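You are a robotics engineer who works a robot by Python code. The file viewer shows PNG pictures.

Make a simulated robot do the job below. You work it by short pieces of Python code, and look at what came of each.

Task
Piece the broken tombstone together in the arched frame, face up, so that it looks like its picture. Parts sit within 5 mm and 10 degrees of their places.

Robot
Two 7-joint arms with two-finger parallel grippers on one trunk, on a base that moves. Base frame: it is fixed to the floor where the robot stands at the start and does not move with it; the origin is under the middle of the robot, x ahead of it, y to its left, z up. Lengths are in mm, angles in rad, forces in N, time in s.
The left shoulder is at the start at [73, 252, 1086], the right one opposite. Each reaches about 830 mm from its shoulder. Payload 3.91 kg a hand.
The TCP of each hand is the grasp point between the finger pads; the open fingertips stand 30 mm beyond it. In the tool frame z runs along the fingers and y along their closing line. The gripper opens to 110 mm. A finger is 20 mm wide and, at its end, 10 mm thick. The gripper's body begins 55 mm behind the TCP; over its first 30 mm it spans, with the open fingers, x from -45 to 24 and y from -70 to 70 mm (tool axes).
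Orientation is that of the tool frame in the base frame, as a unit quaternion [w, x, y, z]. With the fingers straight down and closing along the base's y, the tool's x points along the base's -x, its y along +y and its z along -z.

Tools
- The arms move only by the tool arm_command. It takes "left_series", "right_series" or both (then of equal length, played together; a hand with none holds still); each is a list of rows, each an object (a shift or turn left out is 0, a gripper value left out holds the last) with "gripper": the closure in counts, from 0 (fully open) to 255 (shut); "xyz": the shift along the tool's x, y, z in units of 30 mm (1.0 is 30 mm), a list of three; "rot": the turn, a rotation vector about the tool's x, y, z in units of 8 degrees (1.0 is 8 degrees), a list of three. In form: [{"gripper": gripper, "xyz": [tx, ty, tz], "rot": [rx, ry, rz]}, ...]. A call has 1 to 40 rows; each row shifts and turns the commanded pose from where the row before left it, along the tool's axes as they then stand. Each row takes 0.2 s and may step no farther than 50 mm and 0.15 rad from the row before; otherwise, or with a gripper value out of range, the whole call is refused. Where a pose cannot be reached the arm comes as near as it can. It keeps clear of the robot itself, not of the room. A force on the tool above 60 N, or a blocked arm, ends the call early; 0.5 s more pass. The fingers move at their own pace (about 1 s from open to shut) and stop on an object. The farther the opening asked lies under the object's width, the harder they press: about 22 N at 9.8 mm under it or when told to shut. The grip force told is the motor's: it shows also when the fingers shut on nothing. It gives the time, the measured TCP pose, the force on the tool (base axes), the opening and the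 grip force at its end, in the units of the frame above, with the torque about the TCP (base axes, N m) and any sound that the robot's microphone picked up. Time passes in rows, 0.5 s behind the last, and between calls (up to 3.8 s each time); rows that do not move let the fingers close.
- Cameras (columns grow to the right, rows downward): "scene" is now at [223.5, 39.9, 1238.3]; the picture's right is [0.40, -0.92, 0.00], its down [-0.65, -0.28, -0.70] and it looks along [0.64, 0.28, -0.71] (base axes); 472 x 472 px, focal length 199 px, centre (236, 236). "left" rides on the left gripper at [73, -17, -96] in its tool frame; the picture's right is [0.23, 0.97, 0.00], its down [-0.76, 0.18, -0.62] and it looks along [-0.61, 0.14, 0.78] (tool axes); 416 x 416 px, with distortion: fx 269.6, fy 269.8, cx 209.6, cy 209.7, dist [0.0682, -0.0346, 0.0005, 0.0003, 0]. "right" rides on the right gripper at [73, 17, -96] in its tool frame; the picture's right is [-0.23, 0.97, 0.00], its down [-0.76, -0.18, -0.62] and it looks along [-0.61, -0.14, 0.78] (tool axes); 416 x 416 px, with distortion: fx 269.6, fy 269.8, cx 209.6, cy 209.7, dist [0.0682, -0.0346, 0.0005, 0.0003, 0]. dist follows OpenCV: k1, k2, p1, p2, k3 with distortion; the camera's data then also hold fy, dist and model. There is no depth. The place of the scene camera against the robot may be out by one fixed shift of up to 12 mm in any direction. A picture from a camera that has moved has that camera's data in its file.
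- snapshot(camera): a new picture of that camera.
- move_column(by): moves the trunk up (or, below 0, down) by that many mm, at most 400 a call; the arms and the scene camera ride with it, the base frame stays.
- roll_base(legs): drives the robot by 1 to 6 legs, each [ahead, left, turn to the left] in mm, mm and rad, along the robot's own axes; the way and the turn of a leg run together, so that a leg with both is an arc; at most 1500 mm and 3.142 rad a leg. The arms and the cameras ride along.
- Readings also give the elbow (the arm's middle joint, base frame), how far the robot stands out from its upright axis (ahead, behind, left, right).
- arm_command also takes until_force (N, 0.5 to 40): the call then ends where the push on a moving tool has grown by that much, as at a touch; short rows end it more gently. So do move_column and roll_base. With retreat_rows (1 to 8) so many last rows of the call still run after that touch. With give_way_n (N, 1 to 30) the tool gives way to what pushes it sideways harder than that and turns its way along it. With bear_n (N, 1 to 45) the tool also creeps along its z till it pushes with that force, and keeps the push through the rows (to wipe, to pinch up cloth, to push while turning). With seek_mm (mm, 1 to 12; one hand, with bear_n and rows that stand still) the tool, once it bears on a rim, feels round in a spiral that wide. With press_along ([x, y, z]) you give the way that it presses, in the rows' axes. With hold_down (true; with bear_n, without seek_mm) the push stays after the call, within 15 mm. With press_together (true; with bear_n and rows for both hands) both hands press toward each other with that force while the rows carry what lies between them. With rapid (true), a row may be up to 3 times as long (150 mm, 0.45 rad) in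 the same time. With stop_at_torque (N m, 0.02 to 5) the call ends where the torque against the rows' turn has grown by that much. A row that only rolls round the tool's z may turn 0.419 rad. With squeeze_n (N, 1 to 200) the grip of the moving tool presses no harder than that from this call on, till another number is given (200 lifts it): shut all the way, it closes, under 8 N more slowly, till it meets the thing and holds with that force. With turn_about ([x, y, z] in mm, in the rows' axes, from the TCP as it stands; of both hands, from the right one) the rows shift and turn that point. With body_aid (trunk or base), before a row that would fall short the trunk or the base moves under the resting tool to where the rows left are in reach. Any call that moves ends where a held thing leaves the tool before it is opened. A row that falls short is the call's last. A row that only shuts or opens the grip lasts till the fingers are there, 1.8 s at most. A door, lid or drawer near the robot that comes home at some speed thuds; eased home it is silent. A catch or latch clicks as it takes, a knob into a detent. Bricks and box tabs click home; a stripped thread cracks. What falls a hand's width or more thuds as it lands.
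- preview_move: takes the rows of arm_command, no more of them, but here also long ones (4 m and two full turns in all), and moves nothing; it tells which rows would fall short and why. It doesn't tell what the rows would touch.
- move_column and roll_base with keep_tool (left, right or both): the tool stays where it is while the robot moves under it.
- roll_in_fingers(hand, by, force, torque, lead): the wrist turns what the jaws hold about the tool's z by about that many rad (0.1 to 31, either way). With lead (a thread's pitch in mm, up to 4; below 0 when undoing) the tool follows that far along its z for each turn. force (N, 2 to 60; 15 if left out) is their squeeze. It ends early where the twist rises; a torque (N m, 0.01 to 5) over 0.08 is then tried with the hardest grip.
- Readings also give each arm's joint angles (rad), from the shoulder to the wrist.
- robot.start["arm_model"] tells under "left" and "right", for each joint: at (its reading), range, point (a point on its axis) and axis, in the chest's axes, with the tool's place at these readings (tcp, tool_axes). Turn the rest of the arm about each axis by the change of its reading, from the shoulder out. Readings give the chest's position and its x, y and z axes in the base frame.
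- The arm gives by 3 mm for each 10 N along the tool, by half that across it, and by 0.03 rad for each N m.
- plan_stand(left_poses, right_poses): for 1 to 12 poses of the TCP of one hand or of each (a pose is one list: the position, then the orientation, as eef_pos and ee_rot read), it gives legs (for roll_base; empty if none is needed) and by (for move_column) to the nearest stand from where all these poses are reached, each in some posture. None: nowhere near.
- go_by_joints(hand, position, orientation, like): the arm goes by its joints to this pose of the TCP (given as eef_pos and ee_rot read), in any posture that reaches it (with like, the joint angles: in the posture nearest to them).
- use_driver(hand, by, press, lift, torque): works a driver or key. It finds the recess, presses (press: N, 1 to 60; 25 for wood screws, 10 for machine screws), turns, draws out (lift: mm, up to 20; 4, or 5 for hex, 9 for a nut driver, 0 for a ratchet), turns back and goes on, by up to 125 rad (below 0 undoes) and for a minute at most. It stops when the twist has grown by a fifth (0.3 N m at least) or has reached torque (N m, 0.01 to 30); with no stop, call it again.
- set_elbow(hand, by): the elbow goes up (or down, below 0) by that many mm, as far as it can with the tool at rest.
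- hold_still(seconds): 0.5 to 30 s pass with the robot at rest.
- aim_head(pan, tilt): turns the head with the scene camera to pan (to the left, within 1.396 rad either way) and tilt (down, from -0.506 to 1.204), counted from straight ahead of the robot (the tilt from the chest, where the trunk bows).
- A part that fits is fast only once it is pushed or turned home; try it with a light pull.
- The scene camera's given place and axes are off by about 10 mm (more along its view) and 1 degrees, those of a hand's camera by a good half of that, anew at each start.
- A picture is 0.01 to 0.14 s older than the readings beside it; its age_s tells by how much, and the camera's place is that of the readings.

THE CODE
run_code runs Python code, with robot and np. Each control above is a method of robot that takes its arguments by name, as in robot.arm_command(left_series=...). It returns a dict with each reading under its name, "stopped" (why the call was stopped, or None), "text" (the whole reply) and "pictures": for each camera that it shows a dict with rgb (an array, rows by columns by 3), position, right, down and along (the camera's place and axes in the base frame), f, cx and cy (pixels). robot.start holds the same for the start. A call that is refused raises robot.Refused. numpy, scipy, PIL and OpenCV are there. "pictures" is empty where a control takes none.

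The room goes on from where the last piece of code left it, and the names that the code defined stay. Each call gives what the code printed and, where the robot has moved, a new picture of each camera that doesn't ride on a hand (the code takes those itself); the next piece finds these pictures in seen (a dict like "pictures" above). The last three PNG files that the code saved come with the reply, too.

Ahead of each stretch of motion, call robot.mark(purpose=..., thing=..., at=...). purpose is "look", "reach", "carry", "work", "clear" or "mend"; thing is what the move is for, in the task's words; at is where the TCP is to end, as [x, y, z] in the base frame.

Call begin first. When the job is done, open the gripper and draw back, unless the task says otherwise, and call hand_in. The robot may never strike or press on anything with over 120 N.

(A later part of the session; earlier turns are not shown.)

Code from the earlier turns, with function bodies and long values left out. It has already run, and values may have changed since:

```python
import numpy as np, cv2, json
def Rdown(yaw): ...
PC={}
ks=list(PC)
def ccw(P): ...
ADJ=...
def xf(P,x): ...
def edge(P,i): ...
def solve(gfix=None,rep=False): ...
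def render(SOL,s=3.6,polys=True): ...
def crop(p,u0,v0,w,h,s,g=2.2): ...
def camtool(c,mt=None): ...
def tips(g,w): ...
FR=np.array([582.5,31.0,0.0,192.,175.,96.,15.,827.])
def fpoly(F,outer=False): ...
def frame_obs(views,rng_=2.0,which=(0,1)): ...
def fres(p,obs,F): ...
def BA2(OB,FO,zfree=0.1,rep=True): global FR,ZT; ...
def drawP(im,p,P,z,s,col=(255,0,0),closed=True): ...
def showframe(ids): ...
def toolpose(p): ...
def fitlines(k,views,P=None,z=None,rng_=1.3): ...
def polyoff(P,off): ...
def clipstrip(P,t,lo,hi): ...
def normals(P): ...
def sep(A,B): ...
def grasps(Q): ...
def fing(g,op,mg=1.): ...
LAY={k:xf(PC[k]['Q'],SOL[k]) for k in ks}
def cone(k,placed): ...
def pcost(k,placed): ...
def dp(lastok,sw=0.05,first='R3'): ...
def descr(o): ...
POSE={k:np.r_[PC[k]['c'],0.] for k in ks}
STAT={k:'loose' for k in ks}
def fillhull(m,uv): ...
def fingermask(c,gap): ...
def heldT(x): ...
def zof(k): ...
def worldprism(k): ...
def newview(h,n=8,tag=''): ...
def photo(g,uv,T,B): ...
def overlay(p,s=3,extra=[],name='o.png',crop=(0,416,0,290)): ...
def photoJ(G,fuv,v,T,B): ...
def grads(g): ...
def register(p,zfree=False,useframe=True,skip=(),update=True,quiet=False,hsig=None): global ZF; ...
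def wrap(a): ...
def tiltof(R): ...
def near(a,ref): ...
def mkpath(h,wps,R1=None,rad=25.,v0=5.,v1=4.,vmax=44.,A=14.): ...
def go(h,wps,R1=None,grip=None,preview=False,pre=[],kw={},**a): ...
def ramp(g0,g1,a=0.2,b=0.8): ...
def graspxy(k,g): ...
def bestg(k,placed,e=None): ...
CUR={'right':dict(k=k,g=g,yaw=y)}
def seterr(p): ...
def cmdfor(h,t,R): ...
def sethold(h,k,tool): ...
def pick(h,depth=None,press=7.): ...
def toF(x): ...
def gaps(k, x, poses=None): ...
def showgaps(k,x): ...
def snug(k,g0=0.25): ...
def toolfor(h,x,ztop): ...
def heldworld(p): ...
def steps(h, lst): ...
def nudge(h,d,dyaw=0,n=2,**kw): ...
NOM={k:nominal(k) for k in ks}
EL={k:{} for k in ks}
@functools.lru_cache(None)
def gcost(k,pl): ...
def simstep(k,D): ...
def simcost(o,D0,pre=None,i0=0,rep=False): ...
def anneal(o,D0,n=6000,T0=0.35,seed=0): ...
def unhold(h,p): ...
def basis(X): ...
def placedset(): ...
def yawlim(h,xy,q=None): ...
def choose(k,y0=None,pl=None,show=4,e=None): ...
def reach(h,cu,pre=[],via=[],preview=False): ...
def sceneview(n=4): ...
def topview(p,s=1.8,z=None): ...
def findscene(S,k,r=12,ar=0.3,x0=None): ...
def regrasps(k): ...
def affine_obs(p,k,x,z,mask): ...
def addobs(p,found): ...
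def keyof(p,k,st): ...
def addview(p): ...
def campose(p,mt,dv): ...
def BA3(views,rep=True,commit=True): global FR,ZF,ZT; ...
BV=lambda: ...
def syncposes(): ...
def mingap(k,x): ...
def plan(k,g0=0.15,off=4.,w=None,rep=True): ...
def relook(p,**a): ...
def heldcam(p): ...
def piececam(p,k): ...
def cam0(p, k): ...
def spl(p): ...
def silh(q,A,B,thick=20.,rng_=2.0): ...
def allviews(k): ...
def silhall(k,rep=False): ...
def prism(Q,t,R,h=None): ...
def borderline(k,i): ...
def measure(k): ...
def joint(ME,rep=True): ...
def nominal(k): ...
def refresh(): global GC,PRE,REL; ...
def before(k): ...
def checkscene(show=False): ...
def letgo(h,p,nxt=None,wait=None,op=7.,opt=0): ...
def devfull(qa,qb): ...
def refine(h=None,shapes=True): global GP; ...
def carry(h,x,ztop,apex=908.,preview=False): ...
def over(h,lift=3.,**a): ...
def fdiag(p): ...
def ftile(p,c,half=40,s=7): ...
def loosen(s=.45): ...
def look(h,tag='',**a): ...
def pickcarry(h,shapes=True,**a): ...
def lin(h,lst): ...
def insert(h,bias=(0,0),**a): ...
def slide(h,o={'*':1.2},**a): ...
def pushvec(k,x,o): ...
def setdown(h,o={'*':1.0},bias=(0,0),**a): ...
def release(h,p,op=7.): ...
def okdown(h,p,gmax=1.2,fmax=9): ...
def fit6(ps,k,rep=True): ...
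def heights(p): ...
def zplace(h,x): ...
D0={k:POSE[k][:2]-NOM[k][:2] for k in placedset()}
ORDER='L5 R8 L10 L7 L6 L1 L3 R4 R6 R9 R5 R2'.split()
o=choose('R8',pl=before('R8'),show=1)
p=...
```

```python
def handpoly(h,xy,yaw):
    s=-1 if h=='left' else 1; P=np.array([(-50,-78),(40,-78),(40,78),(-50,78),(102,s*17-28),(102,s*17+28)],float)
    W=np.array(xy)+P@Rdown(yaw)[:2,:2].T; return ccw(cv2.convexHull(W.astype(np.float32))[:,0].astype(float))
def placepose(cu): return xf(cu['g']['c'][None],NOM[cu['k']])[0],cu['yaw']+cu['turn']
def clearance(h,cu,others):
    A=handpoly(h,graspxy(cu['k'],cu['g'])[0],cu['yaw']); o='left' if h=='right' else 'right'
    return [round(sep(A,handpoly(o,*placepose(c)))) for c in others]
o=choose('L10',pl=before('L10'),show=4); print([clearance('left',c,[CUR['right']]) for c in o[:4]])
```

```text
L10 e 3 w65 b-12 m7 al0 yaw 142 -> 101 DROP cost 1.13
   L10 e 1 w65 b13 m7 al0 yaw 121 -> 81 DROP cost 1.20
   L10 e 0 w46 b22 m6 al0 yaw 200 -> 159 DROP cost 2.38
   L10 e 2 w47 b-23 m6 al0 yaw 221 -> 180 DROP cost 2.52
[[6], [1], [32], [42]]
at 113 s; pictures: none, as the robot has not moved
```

```python
ORDER='L10 L7 L6 R8 L1 L3 R4 R6 R9 R5 R2'.split()
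o=choose('L10',pl=before('L10'),show=2); print(clearance('right',CUR['right'],o[:2]))
reach('left',o[0]); p=look('left','hover L10'); addview(p)
p=pickcarry('left',off=4.5)
```

```text
L10 e 3 w65 b-12 m7 al0 yaw 142 -> 101 DROP cost 1.13
   L10 e 1 w65 b13 m7 al0 yaw 121 -> 81 DROP cost 1.20
[38, 32]
left t 116.2 tcp [573.7 181.2 875.8] err [ 0.2 -0.6 -0.2] roterr [-0.   -0.26 -0.07] F [0.1, 0.7, -0.3] gap 75.1 0.0 q [1.943, 0.757, -1.471, 2.342, -1.67, 1.644, 0.915]
["left joints allow a turn about the tool's z of: [3.84, -2.094]"]
view 68 cam d [0.28 0.44 0.07] [-0.5 -0.3  1.3] sd [0.21 0.22 0.21] frame n 2 0.0 
  L7 0.99 (-0.03 0.09 0.01); L10 0.99 (0.07 -0.12 0.11); R3 0.97 (-0.63 -0.11 0.20)
  tool [573.79 180.97 876.  ] -cmd [ 0.28 -0.91  0.  ] [ 0.  -4.6 -0.5]
left t 117.5 tcp [573.3 181.6 857.5] err [-0.  -1.1  0.5] roterr [-0.1   0.04 -0.21] F [0.0, 0.1, 0.8] gap 63.5 12.4 q [1.904, 0.759, -1.497, 2.332, -1.717, 1.623, 0.904]
["left joints allow a turn about the tool's z of: [3.84, -2.094]"]
view 69 cam d [ 0.75  0.33 -0.  ] [-0.7  0.8 -0.3] sd [0.18 0.2  0.18] frame n 1 0.0 
  L7 0.99 (0.00 -0.03 0.01); L10 0.99 (-0.32 -0.38 -0.07); R3 0.96 (-0.06 0.01 -0.00)
  tool [573.47 181.41 857.35] -cmd [ 0.14 -1.27  0.37] [-1.   0.  -2.4]
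held [-10.066  -1.328  -2.477  24.793   0.004   0.003] depth 5.2 w 64.5
mounts [ -0.8  -0.6  -4.9 -15.   -2.6  -5.8  -0.7  -6.5   1.   -0.2   7.6   8.    4.5  -1.6]
FR [580.49   29.28   -0.003 191.103 175.376  95.51   15.372 828.594] [0.11 0.1  0.   0.15 0.24 0.23 0.03 0.22] ZT [832.63   7.85] [0.21 0.14]
g,W,H1,R [  0.58 188.96 174.38  94.46] [0.18 0.47 0.67 0.3 ]
[(('L3', 4, 8), [3.7]), (('L4', 0, 24), [3.5, 3.6]), (('L5', 2, 18), [-6.7]), (('L7', 0, 15), [4.6]), (('L7', 1, 24), [3.2]), (('L8', 3, 18), [4.1]), (('L10', 3, 9), [6.6]), (('R5', 3, 16), [-4.1]), (('R9', 0, 12), [3.7]), (('R9', 1, 4), [3.4])]
changed []
plan L10 offset [3.4 2.9] clearance 3.05
  gaps L10 L5(0.21 0.17) F0(0.18 0.20) | off nominal [-1.2 -0.9] 0.01 deg
left t 120.1 tcp [723.  -55.7 888.9] err [-0.3 -1.2 -0.3] roterr [-0.03 -0.02 -0.06] F [-0.3, 1.1, -0.3] gap 63.5 12.9 q [2.035, -0.052, -1.494, 1.26, -1.66, 1.625, -0.061]
["left joints allow a turn about the tool's z of: [2.793, -3.142]"]
view 70 cam d [-0.4  -0.67  0.06] [ 1.7  0.1 -0.4] sd [0.25 0.21 0.24] frame n 11 1.0 
  L4 0.97 (0.18 0.25 0.01); L5 0.98 (0.15 0.20 -0.02); L8 0.94 (0.21 0.23 -0.02); HELD L10 ncc0.99 z 24.74 tilt [0.23 0.16] d [ 0.03 -0.03  0.01] dth 0.06; R6 0.97 (0.12 -0.18 -0.07)
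  tool [722.35 -55.84 889.96] -cmd [-0.91 -1.3   0.77] [-4.5 -2.   0.4]
  piece at [721.69 -45.83] top 865.19 tilt [-0.24 -0.11]
  gaps L10 L5(2.14 2.18) F0(2.37 2.49) | off nominal [1.3 1.3] 0.09 deg
70 [(0, 0, [0.09, 0.1]), (0, 1, [0.02, 0.03]), (0, 2, [-0.12, -0.11]), (0, 3, [-0.26, -0.25]), (0, 4, [-0.4, -0.39]), (1, 0, [-0.5, -0.19]), (1, 0, [-0.24, -0.22]), (1, 0, [-0.32, -0.0]), (1, 0, [0.1, 0.22]), (1, 1, [0.44, 0.45]), (1, 2, [0.2, 0.2])]
at 120 s; pictures: scene, a.png, o.png
```

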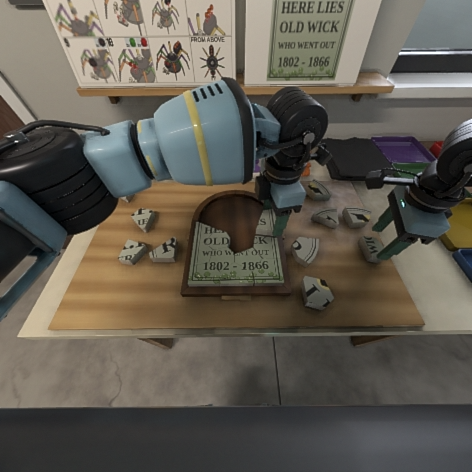

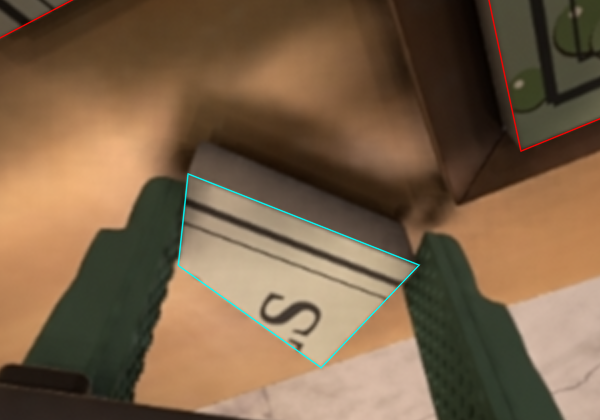

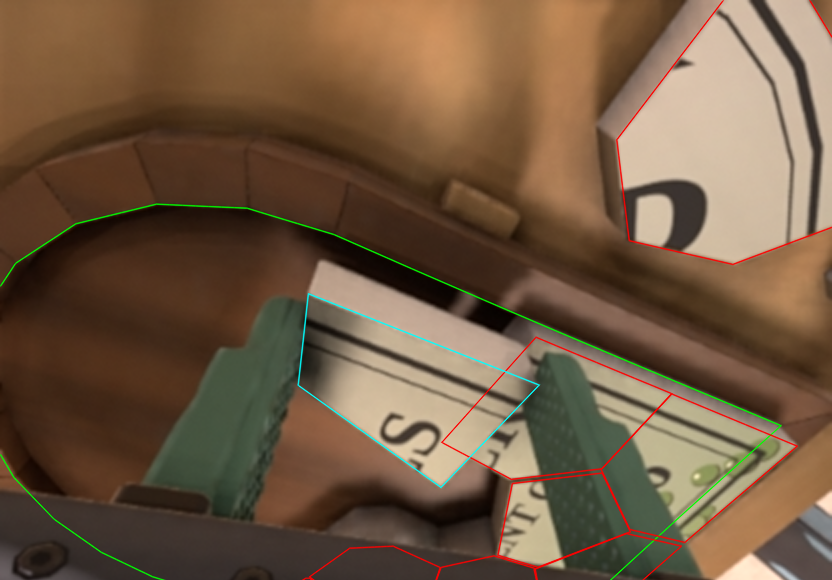

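```python
p=setdown('left',{'F':1.0,'*':0.7},off=4.5); 
if okdown('left',p):
    p=release('left',p); overlay(p,s=2,name='a.png')
    o=choose('L7',pl=before('L7'),show=3); reach('left',o[0]); p=look('left','hover L7'); addview(p)
overlay(p,s=2);
```

```text
plan L10 offset [3.4 2.8] clearance 3.04
  gaps L10 L5(0.19 0.16) F0(0.18 0.20) | off nominal [-1.1 -0.9] 0.00 deg
push [-0.8 -1. ] over ['L5'] z 848.8
left t 121.3 tcp [720.  -57.8 873.7] err [-0.1  0.   0.9] roterr [ 0.13 -0.24  0.19] F [-0.8, 1.4, 0.1] gap 63.5 13.0 q [2.012, -0.065, -1.517, 1.25, -1.679, 1.607, -0.058]
["left joints allow a turn about the tool's z of: [2.793, -3.142]"]
view 71 cam d [-0.19 -0.46 -0.17] [ 1.   0.5 -0.7] sd [0.25 0.21 0.25] frame n 9 1.0 
  L4 0.98 (0.08 -0.13 0.01); L5 0.99 (0.09 -0.02 -0.00); HELD L10 ncc0.99 z 24.75 tilt [0.24 0.16] d [-0.01  0.    0.01] dth -0.01; R6 0.95 (0.04 -0.10 -0.00)
  tool [720.04 -58.83 872.93] -cmd [-0.05 -0.98  0.15] [ 0.  -5.1  3.6]
  piece at [719.38 -48.59] top 848.24 tilt [ 0.26 -0.19]
  gaps L10 L5(0.18 0.29) F0(-0.45 -0.22) | off nominal [-1.  -1.4] 0.18 deg
  force W [-0.4  1.6  0.1]
  OK
left t 121.8 tcp [719.9 -59.  874. ] err [-0.2 -1.1  1.2] roterr [ 0.13 -0.24  0.19] F [-0.4, -0.2, -0.6] gap 70.8 0.1 q [2.012, -0.065, -1.517, 1.25, -1.677, 1.609, -0.058]
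["left joints allow a turn about the tool's z of: [2.793, -3.142]"]
view 72 cam d [-0.4  -0.37  0.34] [ 1.   0.2 -1.2] sd [0.24 0.18 0.22] frame n 9 0.6 
  L4 0.98 (-0.01 -0.05 -0.04); L5 0.99 (-0.02 -0.04 -0.03); L8 0.95 (0.01 -0.08 -0.04); L10 0.99 (-0.03 0.11 0.05); R6 0.95 (0.05 -0.05 0.02)
  tool [719.99 -59.12 873.54] -cmd [-0.09 -1.27  0.75] [ 1.4 -5.   3.4]
  gaps L10 L5(0.11 0.29) F0(-0.36 -0.08) | off nominal [-1.1 -1.3] 0.23 deg
   L7 e 2 w56 b-7 m7 al0 yaw 183 -> 160  cost 0.25
   L7 e 2 w56 b-7 m7 al0 yaw 3 -> -20  cost 0.28
   L7 e 4 w48 b-2 m7 al0 yaw 132 -> 109 DROP cost 0.55
left t 125.1 tcp [660.1 196.  875.2] err [-2.   1.2 -0.8] roterr [-0.11  0.01  0.17] F [0.5, -0.1, 0.5] gap 66.3 0.0 q [1.957, 0.74, -1.445, 2.049, -1.662, 1.641, 1.358]
["left joints allow a turn about the tool's z of: [4.363, -1.571]"]
view 73 cam d [ 1.23 -0.24  0.38] [-0.4  0.5 -0.5] sd [0.19 0.18 0.17] frame n 3 0.7 
  L2 0.99 (0.06 -0.66 -0.06); L6 0.99 (-0.10 -0.02 -0.04); L7 0.99 (-0.03 0.10 0.03); R1 0.99 (0.24 -0.61 -0.19); R7 0.99 (-0.06 -0.55 0.14); R10 0.98 (-0.06 0.46 0.19)
  tool [660.69 195.59 875.89] -cmd [-1.34  0.74 -0.11] [-1.1 -1.1  3.8]
at 125 s; pictures: scene, a.png, o.png
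```

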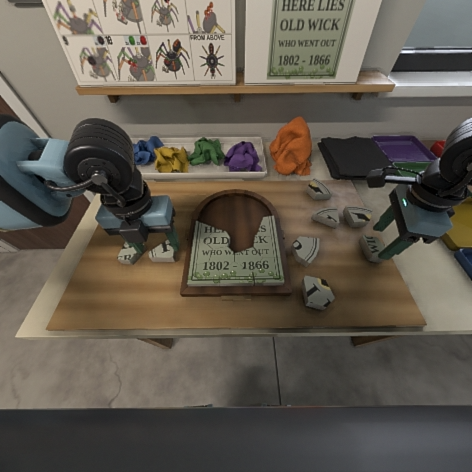

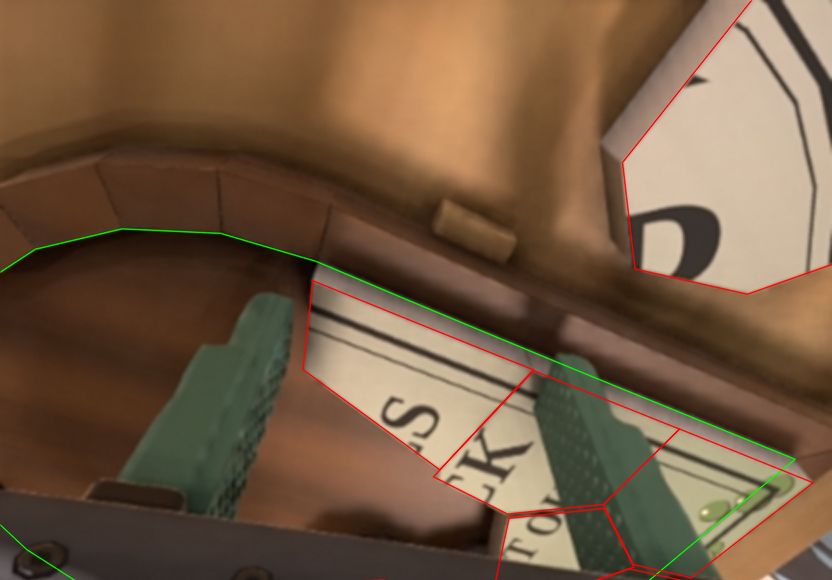

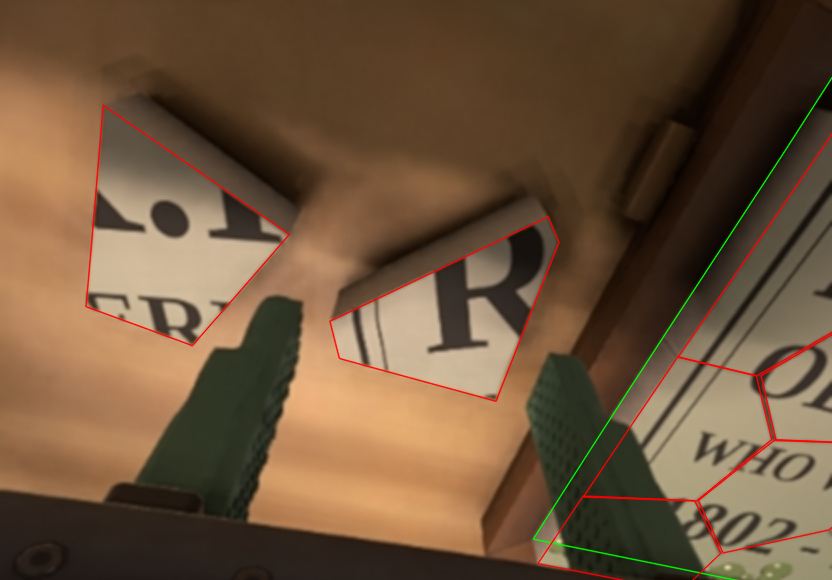

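```python
def plan(k,g0=0.15,off=4.,w=None,rep=True,dmax=2.7):
    x0=NOM[k].copy(); G=gaps(k,x0)
    tw=np.array([g[1]-g[0] for m,g,n in G]); G2=gaps(k,x0+[0,0,.01]); J=(np.array([g[1]-g[0] for m,g,n in G2])-tw)/.01
    x0[2]-=J@tw/(J@J+40**2); G=gaps(k,x0)
    t=np.arange(-8,8.01,0.05); D=np.stack(np.meshgrid(t,t),-1).reshape(-1,2); c=np.min([g.min()-D@n for m,g,n in G],0); dn=np.linalg.norm(D,axis=1)
    if w is None:
        w=np.zeros(2)
        for m,g,n in gaps(k,NOM[k],NOM):
            if m[0]!='F' and STAT[m]!='placed': w-=EL[k][m]*n
    w=np.array(w,float); ok=(c>=min(g0,c.max()-.05))&(dn<=dmax)
    if not ok.any(): ok=c>=min(g0,c.max()-.05)
    d=D[np.where(ok,D@(w/np.linalg.norm(w))-0.03*dn**2 if w.any() else c,-99).argmax()]
    dd=np.linalg.norm(D-d,axis=1); i=np.where(dd<=off,c-0.03*dd,-99).argmax()
    xt=x0+np.r_[d,0]; xo=x0+np.r_[D[i],0]
    if rep: print('plan',k,'offset',np.round(D[i]-d,1),'clearance %.2f'%c[i]); showgaps(k,xt)
    return xt,xo
def fingerroom(h):
    cu=CUR[h]; k=cu['k']; fp=[xf(f,POSE[k]) for f in fing(cu['g'],5,0)]
    d={m:min(sep(f,xf(PC[m]['Q'],POSE[m])) for f in fp) for m in ks if m!=k and STAT[m]!='held'}; d['frame']=min(sep(f,fpoly(FR,1)) for f in fp); m=min(d,key=d.get); print('finger room',m,round(d[m],1)); return d[m]
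assert fingerroom('left')>1.5
p=pickcarry('left',off=4.5)
```

```text
finger room L6 3.8
left t 126.4 tcp [663.1 194.8 858.5] err [-0.2  0.6  1.4] roterr [-0.18 -0.05 -0.23] F [0.3, 0.6, -0.2] gap 54.9 12.6 q [1.93, 0.737, -1.482, 2.033, -1.7, 1.602, 1.339]
["left joints allow a turn about the tool's z of: [4.363, -1.571]"]
view 74 cam d [0.35 0.1  0.09] [-0.1  0.4  0.6] sd [0.18 0.17 0.15] frame n 2 0.7 
  L2 0.99 (0.04 -0.03 -0.01); L6 0.99 (-0.04 -0.01 0.04); L7 0.98 (-0.05 0.06 0.03); R1 0.99 (-0.01 -0.03 -0.02); R10 0.98 (-0.01 -0.01 0.02)
  tool [662.47 194.82 857.21] -cmd [-0.87  0.6   0.07] [-1.  -0.9 -3.1]
held [ 3.538  6.141  3.097 24.579 -0.     0.   ] depth 5.4 w 56.0
mounts [ -0.7  -0.5  -4.7 -15.6  -2.5  -5.5  -2.2  -6.4   1.1  -0.1   7.3   7.8   4.6  -2. ]
FR [580.465  29.347  -0.004 191.028 175.319  95.361  15.375 828.599] [0.11 0.1  0.   0.14 0.21 0.22 0.03 0.22] ZT [832.58   7.88] [0.21 0.12]
g,W,H1,R [  0.72 189.4  174.81  94.68] [0.17 0.45 0.65 0.29]
[(('L2', 0, 16), [-3.7, -3.7]), (('L3', 4, 8), [4.1]), (('L4', 0, 24), [3.7, 3.5]), (('L5', 2, 18), [-6.6]), (('L7', 0, 16), [4.3]), (('L8', 3, 18), [4.9]), (('R5', 3, 16), [-4.1]), (('R6', 0, 21), [-3.2, -3.6, -3.6]), (('R9', 0, 12), [3.8]), (('R9', 1, 4), [3.5])]
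changed []
plan L7 offset [ 2. -4.] clearance 4.17
  gaps L7 L2(0.64 0.60) F13(0.18 0.21) | off nominal [-2.6  0.6] 0.06 deg
left t 128.3 tcp [748.6  88.9 890. ] err [-0.9 -3.3  0.8] roterr [0.25 0.01 0.1 ] F [-0.7, -0.5, -0.2] gap 54.9 13.0 q [2.014, 0.34, -1.457, 1.541, -1.665, 1.653, 0.84]
["left joints allow a turn about the tool's z of: [3.84, -2.094]"]
view 75 cam d [-0.2   0.1   0.26] [-0.4 -0.5  0.7] sd [0.26 0.25 0.27] frame n 5 0.6 
  L2 0.98 (-0.21 0.16 -0.03); L4 0.96 (0.07 -0.22 0.17); L5 0.97 (0.02 0.05 0.16); HELD L7 ncc0.98 z 24.57 tilt [-0.22  0.05] d [ 0.06 -0.05 -0.16] dth 0.03; R1 0.98 (-0.09 0.21 -0.10); R7 0.98 (0.23 -0.61 0.14); R10 0.96 (0.05 0.27 0.04)
  tool [748.53  90.02 890.21] -cmd [-1.01 -2.24  1.02] [ 4.2 -1.6  4. ]
  piece at [749.76  83.06] top 865.61 tilt [ 0.03 -0.04]
  gaps L7 L2(5.06 5.26) F13(6.62 6.70) | off nominal [-0.9 -5.8] 0.31 deg
75 [(0, 12, [0.1, -0.1]), (1, 10, [0.0, 0.1]), (1, 11, [-0.1, -0.1]), (1, 12, [-0.05, 0.25]), (1, 13, [-0.01, -0.01])]
at 128 s; pictures: scene, a.png, o.png
```

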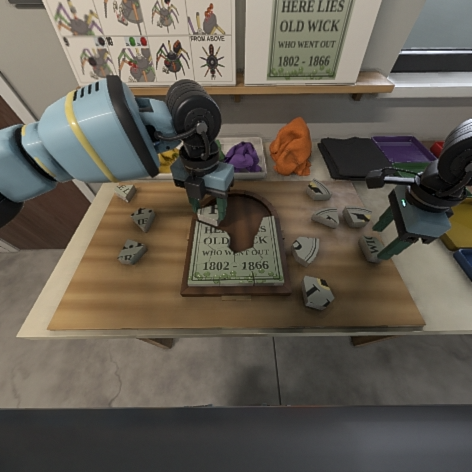

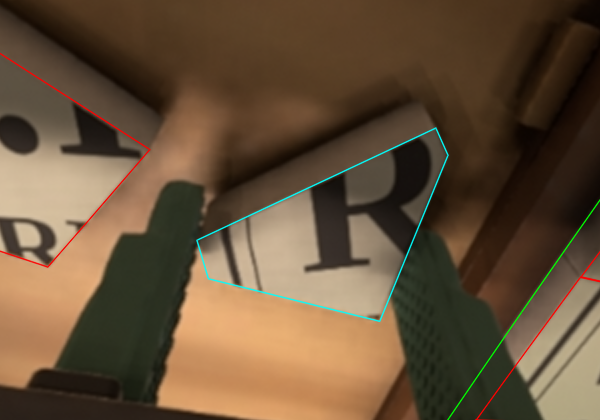

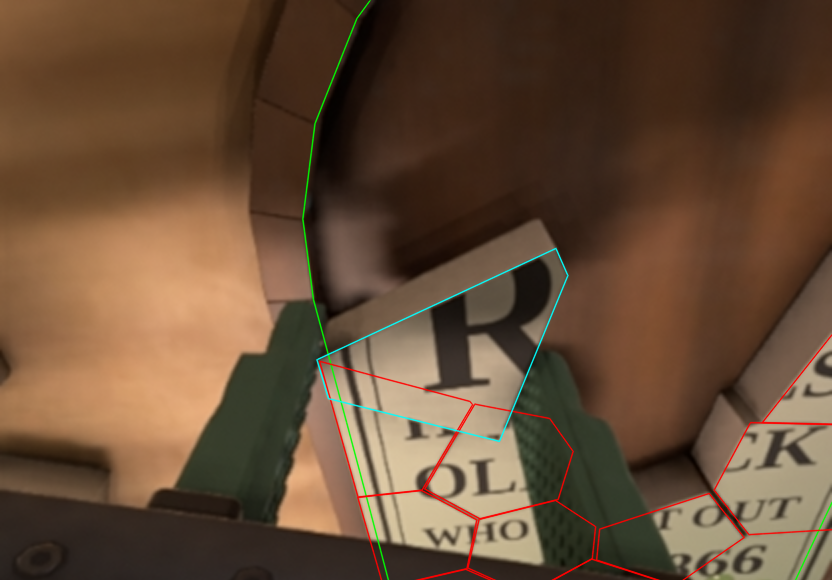

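```python
def pushvec(k,x,o):
    G=[a for a in gaps(k,x) if a[1].min()<1.]
    if not G: return np.zeros(2)
    N=np.array([n for m,g,n in G]); b=np.array([o.get(m,o.get(m[0],o.get('*',0))) for m,g,n in G])
    return np.linalg.solve(N.T@N+0.12*np.eye(2),N.T@b)*1.1
p=setdown('left',{'F':0.9,'*':0.2},off=4.5); 
if okdown('left',p,gmax=1.6):
    p=release('left',p); overlay(p,s=2,name='a.png')
    o=choose('L6',pl=before('L6'),show=3); reach('left',o[0]); p=look('left','hover L6'); addview(p); fingerroom('left')
overlay(p,s=2);
```

```text
plan L7 offset [ 1.8 -4.1] clearance 4.28
  gaps L7 L2(0.89 0.86) F13(0.18 0.21) | off nominal [-2.6  0.6] 0.04 deg
push [0.2 0.9] over [] z 840.7
left t 129.9 tcp [746.7  96.5 865.1] err [-1.4 -2.9  1.9] roterr [ 0.03 -0.06 -0.2 ] F [1.6, -2.9, -0.8] gap 54.9 13.0 q [1.974, 0.365, -1.477, 1.56, -1.698, 1.613, 0.822]
["left joints allow a turn about the tool's z of: [3.84, -2.094]"]
view 76 cam d [0.16 0.19 0.36] [-0.4  0.1 -0.6] sd [0.25 0.23 0.25] frame n 5 0.5 
  L2 0.99 (0.04 0.11 -0.15); L5 0.96 (-0.14 0.22 0.08); HELD L7 ncc0.98 z 24.47 tilt [-0.39  0.08] d [ 0.06  0.01 -0.1 ] dth 0.06; R7 0.99 (0.06 0.18 -0.04)
  tool [747.26  96.94 865.17] -cmd [-0.75 -2.51  1.94] [-1.7 -4.6 -3.3]
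  piece at [748.52  89.78] top 840.72 tilt [-0.51 -0.14]
  gaps L7 L2(1.29 1.08) F13(-0.03 -0.08) | off nominal [-2.1  0.9] -0.32 deg
  force W [ 0.7 -3.2 -0.8]
  OK
left t 130.6 tcp [748.1  99.1 865.1] err [ 0.1 -0.3  1.9] roterr [-0.08 -0.02 -0.2 ] F [0.2, -0.4, 0.3] gap 61.7 0.1 q [1.97, 0.37, -1.477, 1.564, -1.7, 1.611, 0.82]
["left joints allow a turn about the tool's z of: [3.84, -2.094]"]
view 77 cam d [-0.09 -0.15 -0.16] [-0.1 -0.2 -0.3] sd [0.25 0.22 0.2 ] frame n 5 0.6 
  L2 0.99 (-0.02 -0.01 0.01); L7 0.98 (-0.10 -0.07 -0.06); R7 0.98 (0.05 -0.00 -0.09)
  tool [747.06  98.93 863.89] -cmd [-0.95 -0.52  0.65] [ 0.3 -4.2 -3.1]
  gaps L7 L2(1.28 1.00) F13(0.05 -0.02) | off nominal [-2.2  0.8] -0.38 deg
   L6 e 2 w52 b12 m7 al0 yaw 248 -> 237 DROP cost 1.15
   L6 e 2 w52 b12 m7 al0 yaw 68 -> 57 DROP cost 1.15
   L6 e 3 w45 b-17 m6 al0 yaw 171 -> 160 DROP cost 1.61
left t 134.0 tcp [665.7 277.6 876. ] err [-1.1  0.5  0. ] roterr [-0.36  0.21 -0.04] F [-0.9, 0.3, 0.1] gap 61.7 0.0 q [1.93, 0.96, -1.407, 2.061, -1.649, 1.632, 2.286]
["left joints allow a turn about the tool's z of: [5.236, -0.698]"]
view 78 cam d [ 0.09 -0.44  0.96] [0.7 0.7 0.3] sd [0.24 0.23 0.25] frame n 0  
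  L3 0.99 (-0.00 0.04 0.07); L6 0.99 (-0.01 -0.00 -0.07)
  tool [666.52 277.12 877.02] -cmd [-0.36  0.06  1.02] [-4.7  4.4 -2.4]
finger room L3 24.7
at 134 s; pictures: scene, a.png, o.png
```

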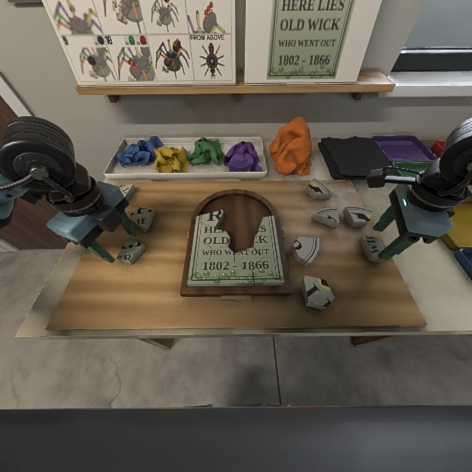

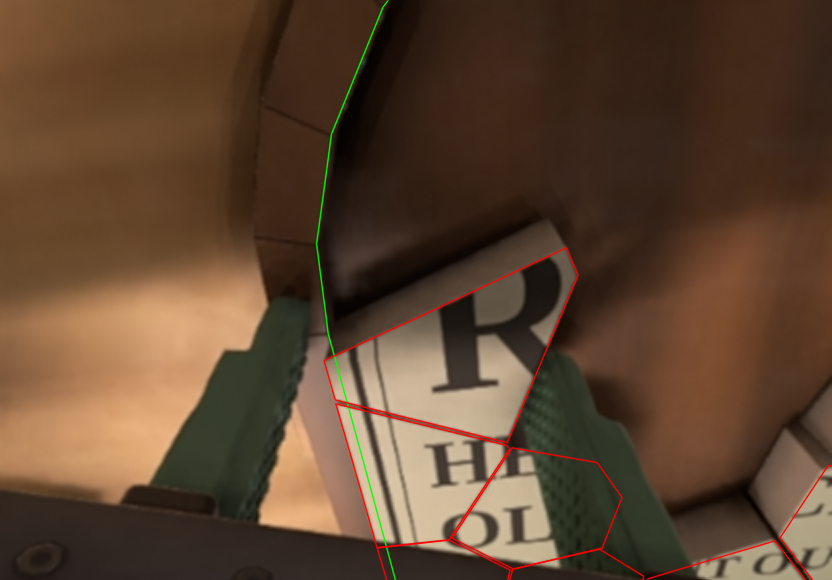

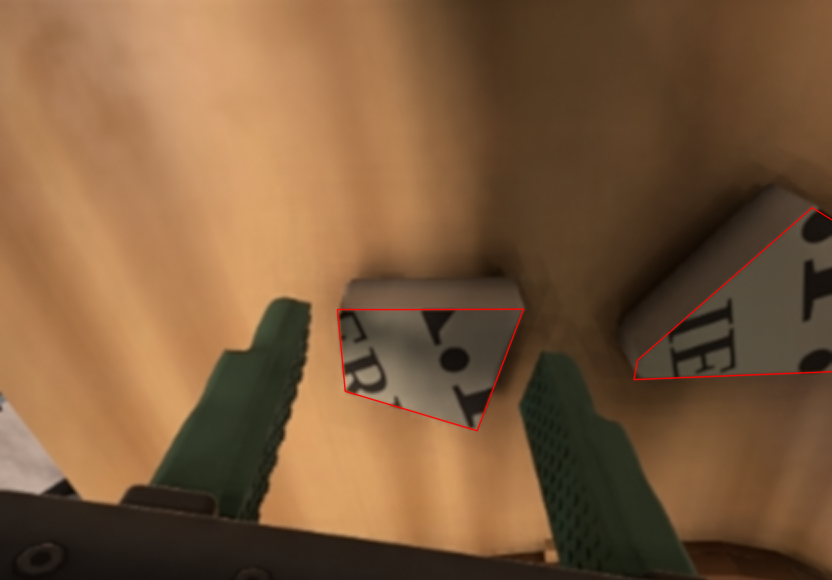

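```python
gaps0=gaps
ADJS={(a,b) for a,i,b,j in ADJ}|{(b,a) for a,i,b,j in ADJ}
def polydist(A,B):
    s=sep(A,B); best=(1e9,None)
    if s<=0.05:
        na,nb=normals(A),normals(B); a=(B@na.T).min(0)-(A*na).sum(1); b=(A@nb.T).min(0)-(B*nb).sum(1)
        return (a.max(),na[a.argmax()]) if a.max()>b.max() else (b.max(),-nb[b.argmax()])
    for P,Q,sg in((A,B,1),(B,A,-1)):
        for i in range(len(Q)):
            a,b=edge(Q,i); t=np.clip((P-a)@(b-a)/((b-a)@(b-a)),0,1); d=a+t[:,None]*(b-a)-P; j=np.linalg.norm(d,axis=1).argmin(); n=np.linalg.norm(d[j])
            if n<best[0]: best=(n,sg*d[j]/n)
    return best
def corners(k,x): 
    out=[]
    for m in placedset():
        if m!=k and (k,m) not in ADJS and sep(LAY[k],LAY[m])<5:
            d,n=polydist(xf(PC[k]['Q'],x),xf(PC[m]['Q'],POSE[m])); out.append((m,round(d,2),np.round(n,2)))
    return out
def showgaps(k,x): print('  gaps',k,' '.join('%s(%.2f %.2f)'%(m,*g) for m,g,n in gaps(k,x)),' '.join('%s[%.2f]'%c[:2] for c in corners(k,x)),'| off nominal',np.round(x[:2]-nominal(k)[:2],1),'%.2f deg'%np.degrees(wrap(x[2]-nominal(k)[2])))
print([(a,b,round(sep(LAY[a],LAY[b]),2)) for a in ks for b in ks if a<b and (a,b) not in ADJS and sep(LAY[a],LAY[b])<5])
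p=pickcarry('left',off=4.)
```

```text
[('L1', 'R9', np.float64(1.02)), ('L2', 'L6', np.float64(-0.32)), ('L3', 'L5', np.float64(-2.08)), ('L3', 'L6', np.float64(1.58)), ('L3', 'R8', np.float64(-2.37)), ('L7', 'R5', np.float64(1.66)), ('L7', 'R7', np.float64(2.5)), ('L10', 'R8', np.float64(4.32)), ('R4', 'R9', np.float64(0.03))]
left t 135.2 tcp [666.  275.3 855.1] err [-1.3 -1.7 -0.9] roterr [ 0.03 -0.11  0.38] F [-0.4, 0.8, 1.0] gap 51.3 11.9 q [1.916, 0.958, -1.454, 2.063, -1.696, 1.588, 2.302]
["left joints allow a turn about the tool's z of: [5.236, -0.698]"]
view 79 cam d [0.19 0.3  0.31] [-0.   0.1 -0.3] sd [0.28 0.28 0.3 ] frame n 0  
  L3 0.99 (-0.00 -0.03 0.00); L6 0.99 (-0.66 -0.09 0.65)
  tool [666.35 276.66 855.51] -cmd [-0.89 -0.33 -0.45] [ 1.4 -1.1  7.2]
held [-9.97   3.04   1.952 22.862  0.003 -0.008] depth 7.1 w 52.4
mounts [ -0.7  -0.5  -4.7 -15.7  -2.6  -5.5  -2.4  -6.4   1.   -0.1   7.3   7.9   4.6  -2. ]
FR [580.453  29.349  -0.004 191.036 175.353  95.353  15.371 828.554] [0.1  0.09 0.   0.14 0.21 0.21 0.02 0.21] ZT [832.54   7.88] [0.21 0.12]
g,W,H1,R [  0.68 189.29 174.68  94.63] [0.17 0.45 0.65 0.29]
[(('L2', 0, 16), [-3.7, -3.7]), (('L3', 4, 8), [3.7]), (('L4', 0, 24), [3.6, 3.7]), (('L5', 2, 18), [-6.5]), (('L7', 0, 16), [4.1]), (('L8', 3, 18), [3.3, 5.1]), (('R5', 3, 16), [-4.1]), (('R6', 0, 21), [-3.7, -3.5]), (('R9', 0, 12), [3.8]), (('R9', 1, 4), [3.3])]
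changed []
plan L6 offset [ 1.6 -3.6] clearance 2.96
  gaps L6 R7(0.34 0.15) L7(0.18 0.44) L2[-0.04] | off nominal [-1.9  1.1] -0.30 deg
left t 137.6 tcp [740.4  56.4 886.5] err [-0.5 -1.4 -0.8] roterr [-0.19 -0.2  -0.09] F [-0.2, 0.1, 0.2] gap 51.3 12.4 q [2.002, 0.26, -1.452, 1.515, -1.686, 1.655, 2.229]
["left joints allow a turn about the tool's z of: [5.236, -0.698]"]
view 80 cam d [0.49 0.29 0.06] [ 1.   1.4 -0.1] sd [0.24 0.21 0.16] frame n 14 0.9 
  L2 0.99 (-0.10 -0.19 0.12); HELD L6 ncc0.99 z 22.95 tilt [ 0.34 -0.21] d [-0.12  0.04  0.16] dth -0.03; L7 0.98 (0.04 -0.11 0.18); L10 0.96 (0.01 -0.06 0.06); R1 0.99 (0.03 -0.07 -0.23); R7 0.99 (-0.13 -0.24 0.11); R10 0.99 (-0.14 0.19 0.06)
  tool [740.85  56.84 887.12] -cmd [-0.07 -1.   -0.17] [-2.  -0.9  0.6]
  piece at [738.    46.84] top 864.11 tilt [ 0.18 -0.03]
  gaps L6 R7(4.01 3.79) L7(3.72 3.81) L2[4.85] | off nominal [ 0.3 -3.5] -0.30 deg
80 [(0, 3, [-0.27, -0.27]), (0, 4, [-0.07, -0.17]), (0, 5, [-0.07, -0.07]), (0, 6, [0.03, 0.03]), (0, 7, [0.27, 0.07]), (0, 8, [0.31, 0.01]), (0, 9, [-0.05, 0.15]), (0, 11, [-0.22, -0.32]), (0, 12, [-0.23, -0.13]), (1, 4, [-0.08, -0.47]), (1, 5, [-0.07, -0.27]), (1, 9, [-0.05, 0.25]), (1, 13, [0.37, 0.37]), (1, 13, [0.12, -0.08])]
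at 138 s; pictures: scene, a.png, o.png
```

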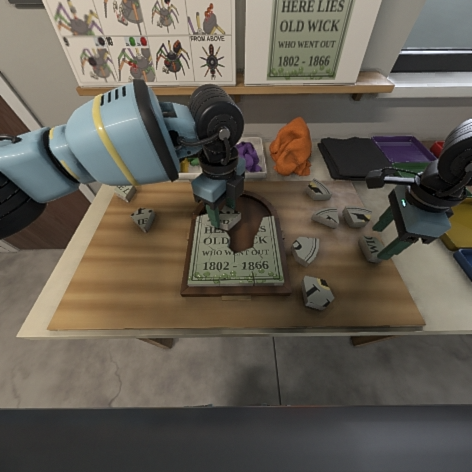

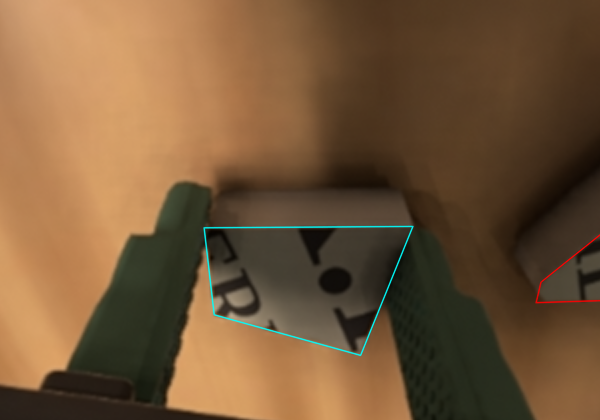

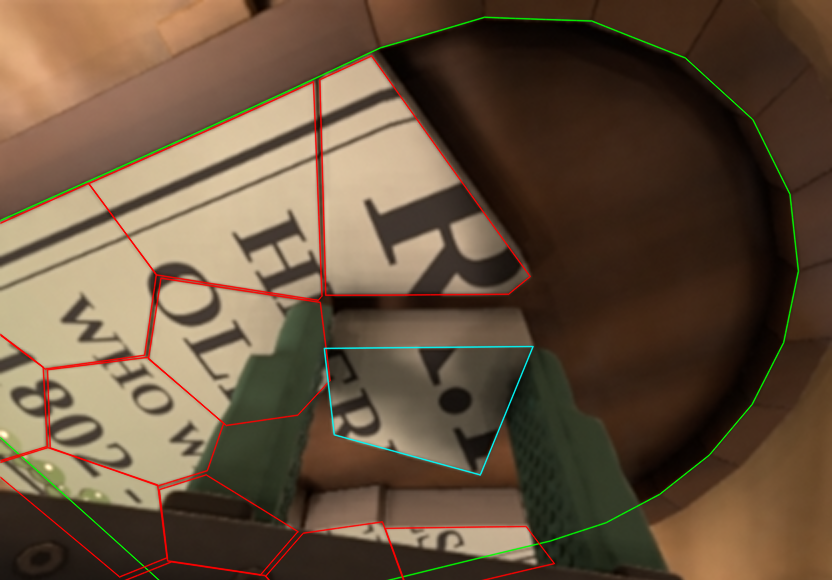

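```python
p=setdown('left',{'*':0.5},off=4.); 
if okdown('left',p,gmax=1.6):
    p=release('left',p); overlay(p,s=2,name='b.png')
    o=choose('L1',pl=before('L1'),show=3); reach('left',o[0]); p=look('left','hover L1'); addview(p); fingerroom('left')
overlay(p,s=2);
```

```text
plan L6 offset [ 1.6 -3.6] clearance 2.99
  gaps L6 R7(0.35 0.16) L7(0.20 0.39) L2[-0.14] | off nominal [-1.9  1. ] -0.19 deg
push [-0.3  0.6] over ['L2', 'R7'] z 850.6
left t 138.9 tcp [738.2  61.3 874.6] err [-0.2 -1.7  0.9] roterr [-0.13 -0.27 -0.04] F [0.7, 0.5, -0.7] gap 51.3 11.9 q [1.981, 0.281, -1.464, 1.538, -1.702, 1.637, 2.232]
["left joints allow a turn about the tool's z of: [5.236, -0.698]"]
view 81 cam d [0.62 0.3  0.82] [ 0.7  0.9 -0.8] sd [0.24 0.19 0.17] frame n 11 0.9 
  L2 0.99 (-0.08 0.07 0.03); HELD L6 ncc0.99 z 23.04 tilt [ 0.43 -0.08] d [-0.07  0.02  0.09] dth -0.02; L7 0.98 (0.23 0.13 0.75); R1 0.99 (-0.06 0.04 -0.02); R10 0.99 (-0.15 0.07 0.05)
  tool [738.31  62.45 874.67] -cmd [-0.17 -0.62  0.96] [-1.4 -1.9 -0.6]
  piece at [735.46  52.32] top 851.60 tilt [ 0.19 -0.06]
  gaps L6 R7(-0.34 -0.56) L7(0.05 -0.51) L2[-0.97] | off nominal [-2.3  2. ] -0.28 deg
  force W [ 0.8  0.3 -0.7]
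  OK
left t 139.5 tcp [738.3  61.4 874.6] err [-0.2 -1.6  0.9] roterr [ 0.05 -0.08 -0.04] F [-0.1, 0.3, -0.4] gap 58.2 0.0 q [1.981, 0.281, -1.463, 1.538, -1.702, 1.637, 2.232]
["left joints allow a turn about the tool's z of: [5.236, -0.698]"]
view 82 cam d [0.68 0.37 0.57] [ 0.5  0.5 -0.9] sd [0.24 0.19 0.16] frame n 10 1.0 
  L2 0.98 (0.08 0.04 0.00); L6 0.99 (0.11 -0.26 -0.09); L7 0.98 (0.05 0.05 -0.02); R1 0.99 (0.07 0.03 0.02); R7 0.98 (-0.33 0.44 0.17)
  tool [738.37  62.52 874.59] -cmd [-0.11 -0.55  0.88] [-1.3 -1.2 -0.3]
  gaps L6 R7(0.41 0.06) L7(0.34 -0.28) L2[-0.78] | off nominal [-2.2  1.8] -0.37 deg
   L1 e 1 w46 b-2 m5 al0 yaw 171 -> 211 DROP cost 0.61
   L1 e 0 w49 b6 m7 al0 yaw 56 -> 97 DROP cost 0.88
   L1 e 2 w51 b-9 m7 al0 yaw 98 -> 139 DROP cost 1.00
left t 142.4 tcp [860.7 350.4 874. ] err [ 0.3  0.9 -2. ] roterr [0.16 0.2  0.09] F [0.6, 0.0, 0.1] gap 56.1 0.1 q [2.019, 0.639, -1.454, 1.086, -1.663, 1.595, 0.288]
["left joints allow a turn about the tool's z of: [3.142, -2.618]"]
view 83 cam d [ 0.19 -0.27  0.39] [ 0.3  0.1 -0.3] sd [0.26 0.24 0.35] frame n 0  
  L1 0.99 (-0.02 0.02 -0.03)
  tool [860.52 349.95 874.94] -cmd [ 0.08  0.4  -1.06] [-1.2  2.4 -0.3]
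finger room L3 57.5
at 142 s; pictures: scene, b.png, o.png
```

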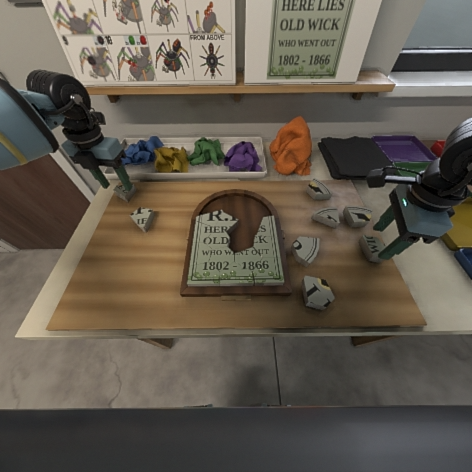

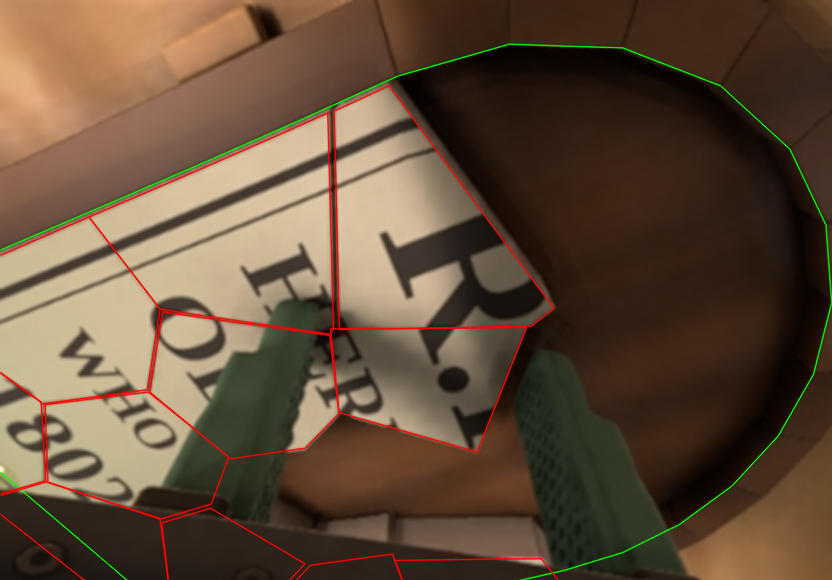

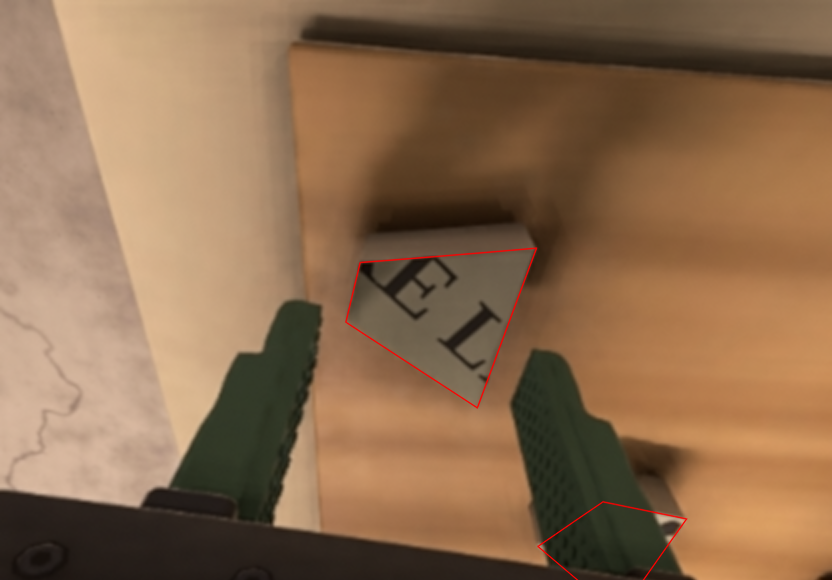

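```python
p=look('right','hover R8'); addview(p); assert fingerroom('right')>1.5
p=pickcarry('right',off=4.,lift=3.)
```

```text
view 84 cam d [-0.04 -0.35 -0.05] [-0.5 -0.8 -0.6] sd [0.23 0.23 0.24] frame n 0  
  R5 0.99 (-0.09 0.02 0.06); R8 0.99 (0.09 0.01 -0.23)
  tool [ 667.47 -288.5   875.68] -cmd [ 2.03 -1.48 -0.32] [ 0.7 -0.9  1.3]
finger room R5 29.2
right t 143.7 tcp [ 664.3 -288.1  856.6] err [ 0.7 -2.6 -0.7] roterr [ 0.2  -0.1  -0.08] F [0.4, -0.4, 0.7] gap 54.1 14.0 q [2.066, 1.126, -1.632, 2.033, -1.634, 1.489, -0.394]
["right joints allow a turn about the tool's z of: [3.316, -2.618]"]
view 85 cam d [ 0.28  0.03 -0.01] [-0.4  0.1 -0.2] sd [0.27 0.26 0.27] frame n 0  
  R5 0.99 (-0.02 -0.01 0.01); R8 0.99 (-0.39 0.13 -0.31)
  tool [ 664.92 -287.23  856.8 ] -cmd [ 1.31 -1.67 -0.46] [ 1.4 -3.  -2.2]
held [ 0.378  0.469  1.843 24.26   0.002 -0.001] depth 5.7 w 55.0
mounts [ -0.7  -0.6  -4.7 -15.2  -2.8  -5.5  -2.6  -6.5   1.   -0.1   7.3   7.8   4.7  -1.9]
FR [580.433  29.341  -0.004 190.972 175.077  95.709  15.383 828.544] [0.1  0.09 0.   0.13 0.19 0.19 0.02 0.21] ZT [832.54   7.93] [0.21 0.12]
g,W,H1,R [  0.79 189.53 175.01  94.76] [0.16 0.43 0.63 0.29]
[(('L2', 0, 14), [-3.6, -3.6]), (('L4', 0, 24), [3.6, 3.4]), (('L5', 2, 18), [-6.5]), (('L7', 0, 16), [4.1]), (('L8', 3, 18), [3.5, 5.3]), (('R5', 3, 16), [-4.1]), (('R6', 0, 19), [-3.2, -3.7, -3.6]), (('R9', 0, 12), [3.8]), (('R9', 1, 4), [3.8])]
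changed []
plan R8 offset [ 1.3 -0.6] clearance 1.19
  gaps R8 R7(0.98 0.87) R10(0.20 0.39) L8(0.25 0.15) L5(1.55 1.55) L10[5.58] | off nominal [-2.4  0. ] 0.07 deg
right t 147.1 tcp [673.6  17.1 889.4] err [-0.2 -0.4  0.7] roterr [-0.17 -0.14  0.42] F [-0.2, 0.4, -0.8] gap 54.1 14.3 q [2.161, 0.272, -1.635, 1.747, -1.536, 1.515, 1.662]
["right joints allow a turn about the tool's z of: [1.396, -4.538]"]
view 86 cam d [ 0.17 -0.32 -0.85] [ 0.1 -0.2  0. ] sd [0.22 0.2  0.14] frame n 3 1.1 
  L2 0.98 (0.11 -0.05 -0.10); L5 0.98 (0.01 0.16 -0.03); L6 0.99 (0.01 -0.00 -0.01); L7 0.99 (-0.10 -0.09 0.00); L8 0.97 (0.06 0.15 -0.01); L9 0.90 (-0.05 0.16 0.11); L10 0.99 (0.02 0.15 0.13); R1 0.98 (-0.33 0.02 -0.07); R3 0.94 (0.08 -0.06 -0.06); R7 0.99 (-0.11 0.43 0.05); HELD R8 ncc0.99 z 24.29 tilt [-0.04 -0.22] d [0.   0.02 0.01] dth 0.08; R10 0.98 (0.18 0.22 -0.12)
  tool [674.07  17.03 889.48] -cmd [ 0.22 -0.45  0.73] [-2.8 -1.5  7.9]
  piece at [674.41  16.38] top 865.19 tilt [-0.27  0.11]
  gaps R8 R7(1.27 1.36) R10(0.76 1.19) L8(0.65 0.94) L5(1.35 1.67) L10[5.55] | off nominal [-1.6 -0.1] 0.61 deg
86 [(1, 0, [0.45, -0.05]), (1, 0, [0.1, -0.1]), (1, 13, [-0.4, -0.4])]
at 147 s; pictures: scene, a.png, o.png
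```

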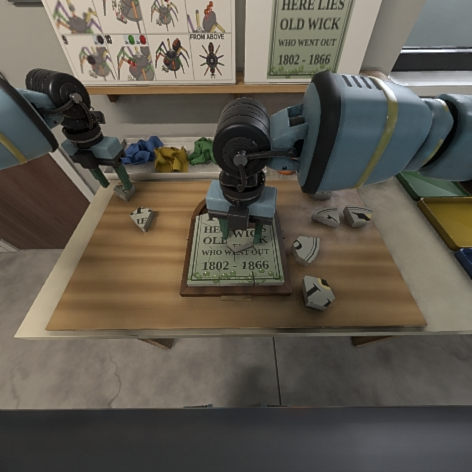

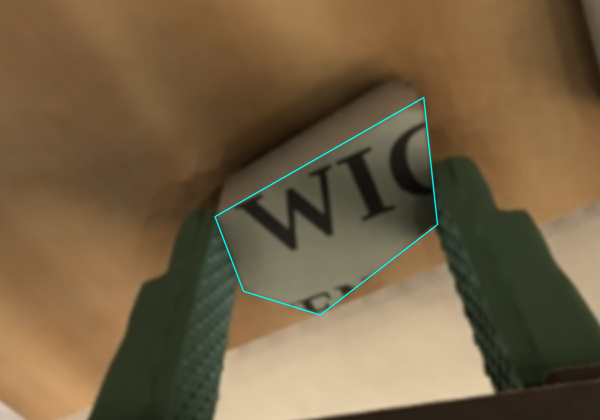

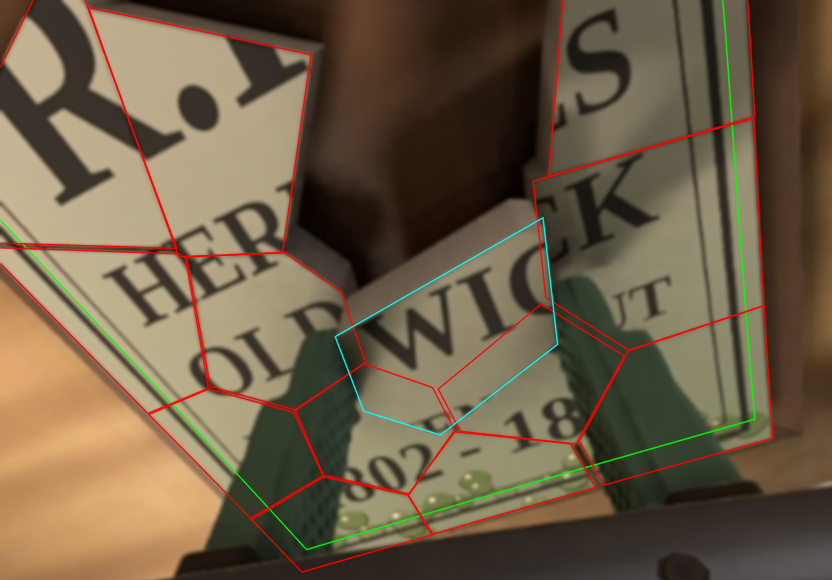

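```python
p=insert('right',bias=(2.0,-0.34),off=4.); overlay(p,s=2);
```

```text
plan R8 offset [ 1.4 -0.4] clearance 1.30
  gaps R8 R7(1.32 1.18) R10(0.25 0.48) L8(0.26 0.15) L5(1.46 1.47) L10[5.52] | off nominal [-2.3  0.1] 0.06 deg
over ['L8', 'R7', 'L5'] z 848.6
right t 148.8 tcp [676.6  14.8 871.9] err [ 0.1 -2.  -0.2] roterr [ 0.03 -0.03  0.06] F [-0.7, 0.2, -0.8] gap 54.1 14.1 q [2.131, 0.278, -1.653, 1.742, -1.567, 1.487, 1.667]
["right joints allow a turn about the tool's z of: [1.222, -4.538]"]
view 87 cam d [ 0.08  0.24 -0.85] [-0.1 -0.2  0.1] sd [0.21 0.2  0.16] frame n 1 1.5 
  L2 0.98 (-0.02 0.05 -0.01); L5 0.98 (0.01 0.08 -0.01); L6 0.99 (-0.01 0.04 -0.02); L7 0.99 (-0.02 -0.00 -0.13); L8 0.98 (-0.04 0.08 0.09); L9 0.92 (0.04 0.01 0.16); L10 0.98 (0.02 0.06 -0.08); R7 0.98 (-0.03 0.07 -0.03); HELD R8 ncc0.99 z 24.29 tilt [-0.14 -0.32] d [ 0.    0.   -0.01] dth 0.03; R10 0.98 (-0.01 0.04 -0.07)
  tool [676.87  15.89 872.11] -cmd [ 0.39 -0.93 -0.03] [1.  0.7 3.9]
  piece at [677.2   15.44] top 847.82 tilt [0.15 0.24]
  gaps R8 R7(1.82 1.62) R10(3.54 3.73) L8(3.22 2.92) L5(0.91 0.82) L10[4.65] | off nominal [ 1.2 -1. ] -0.14 deg
  force W [-0.6  0.4 -0.8]
at 149 s; pictures: scene, o.png
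```

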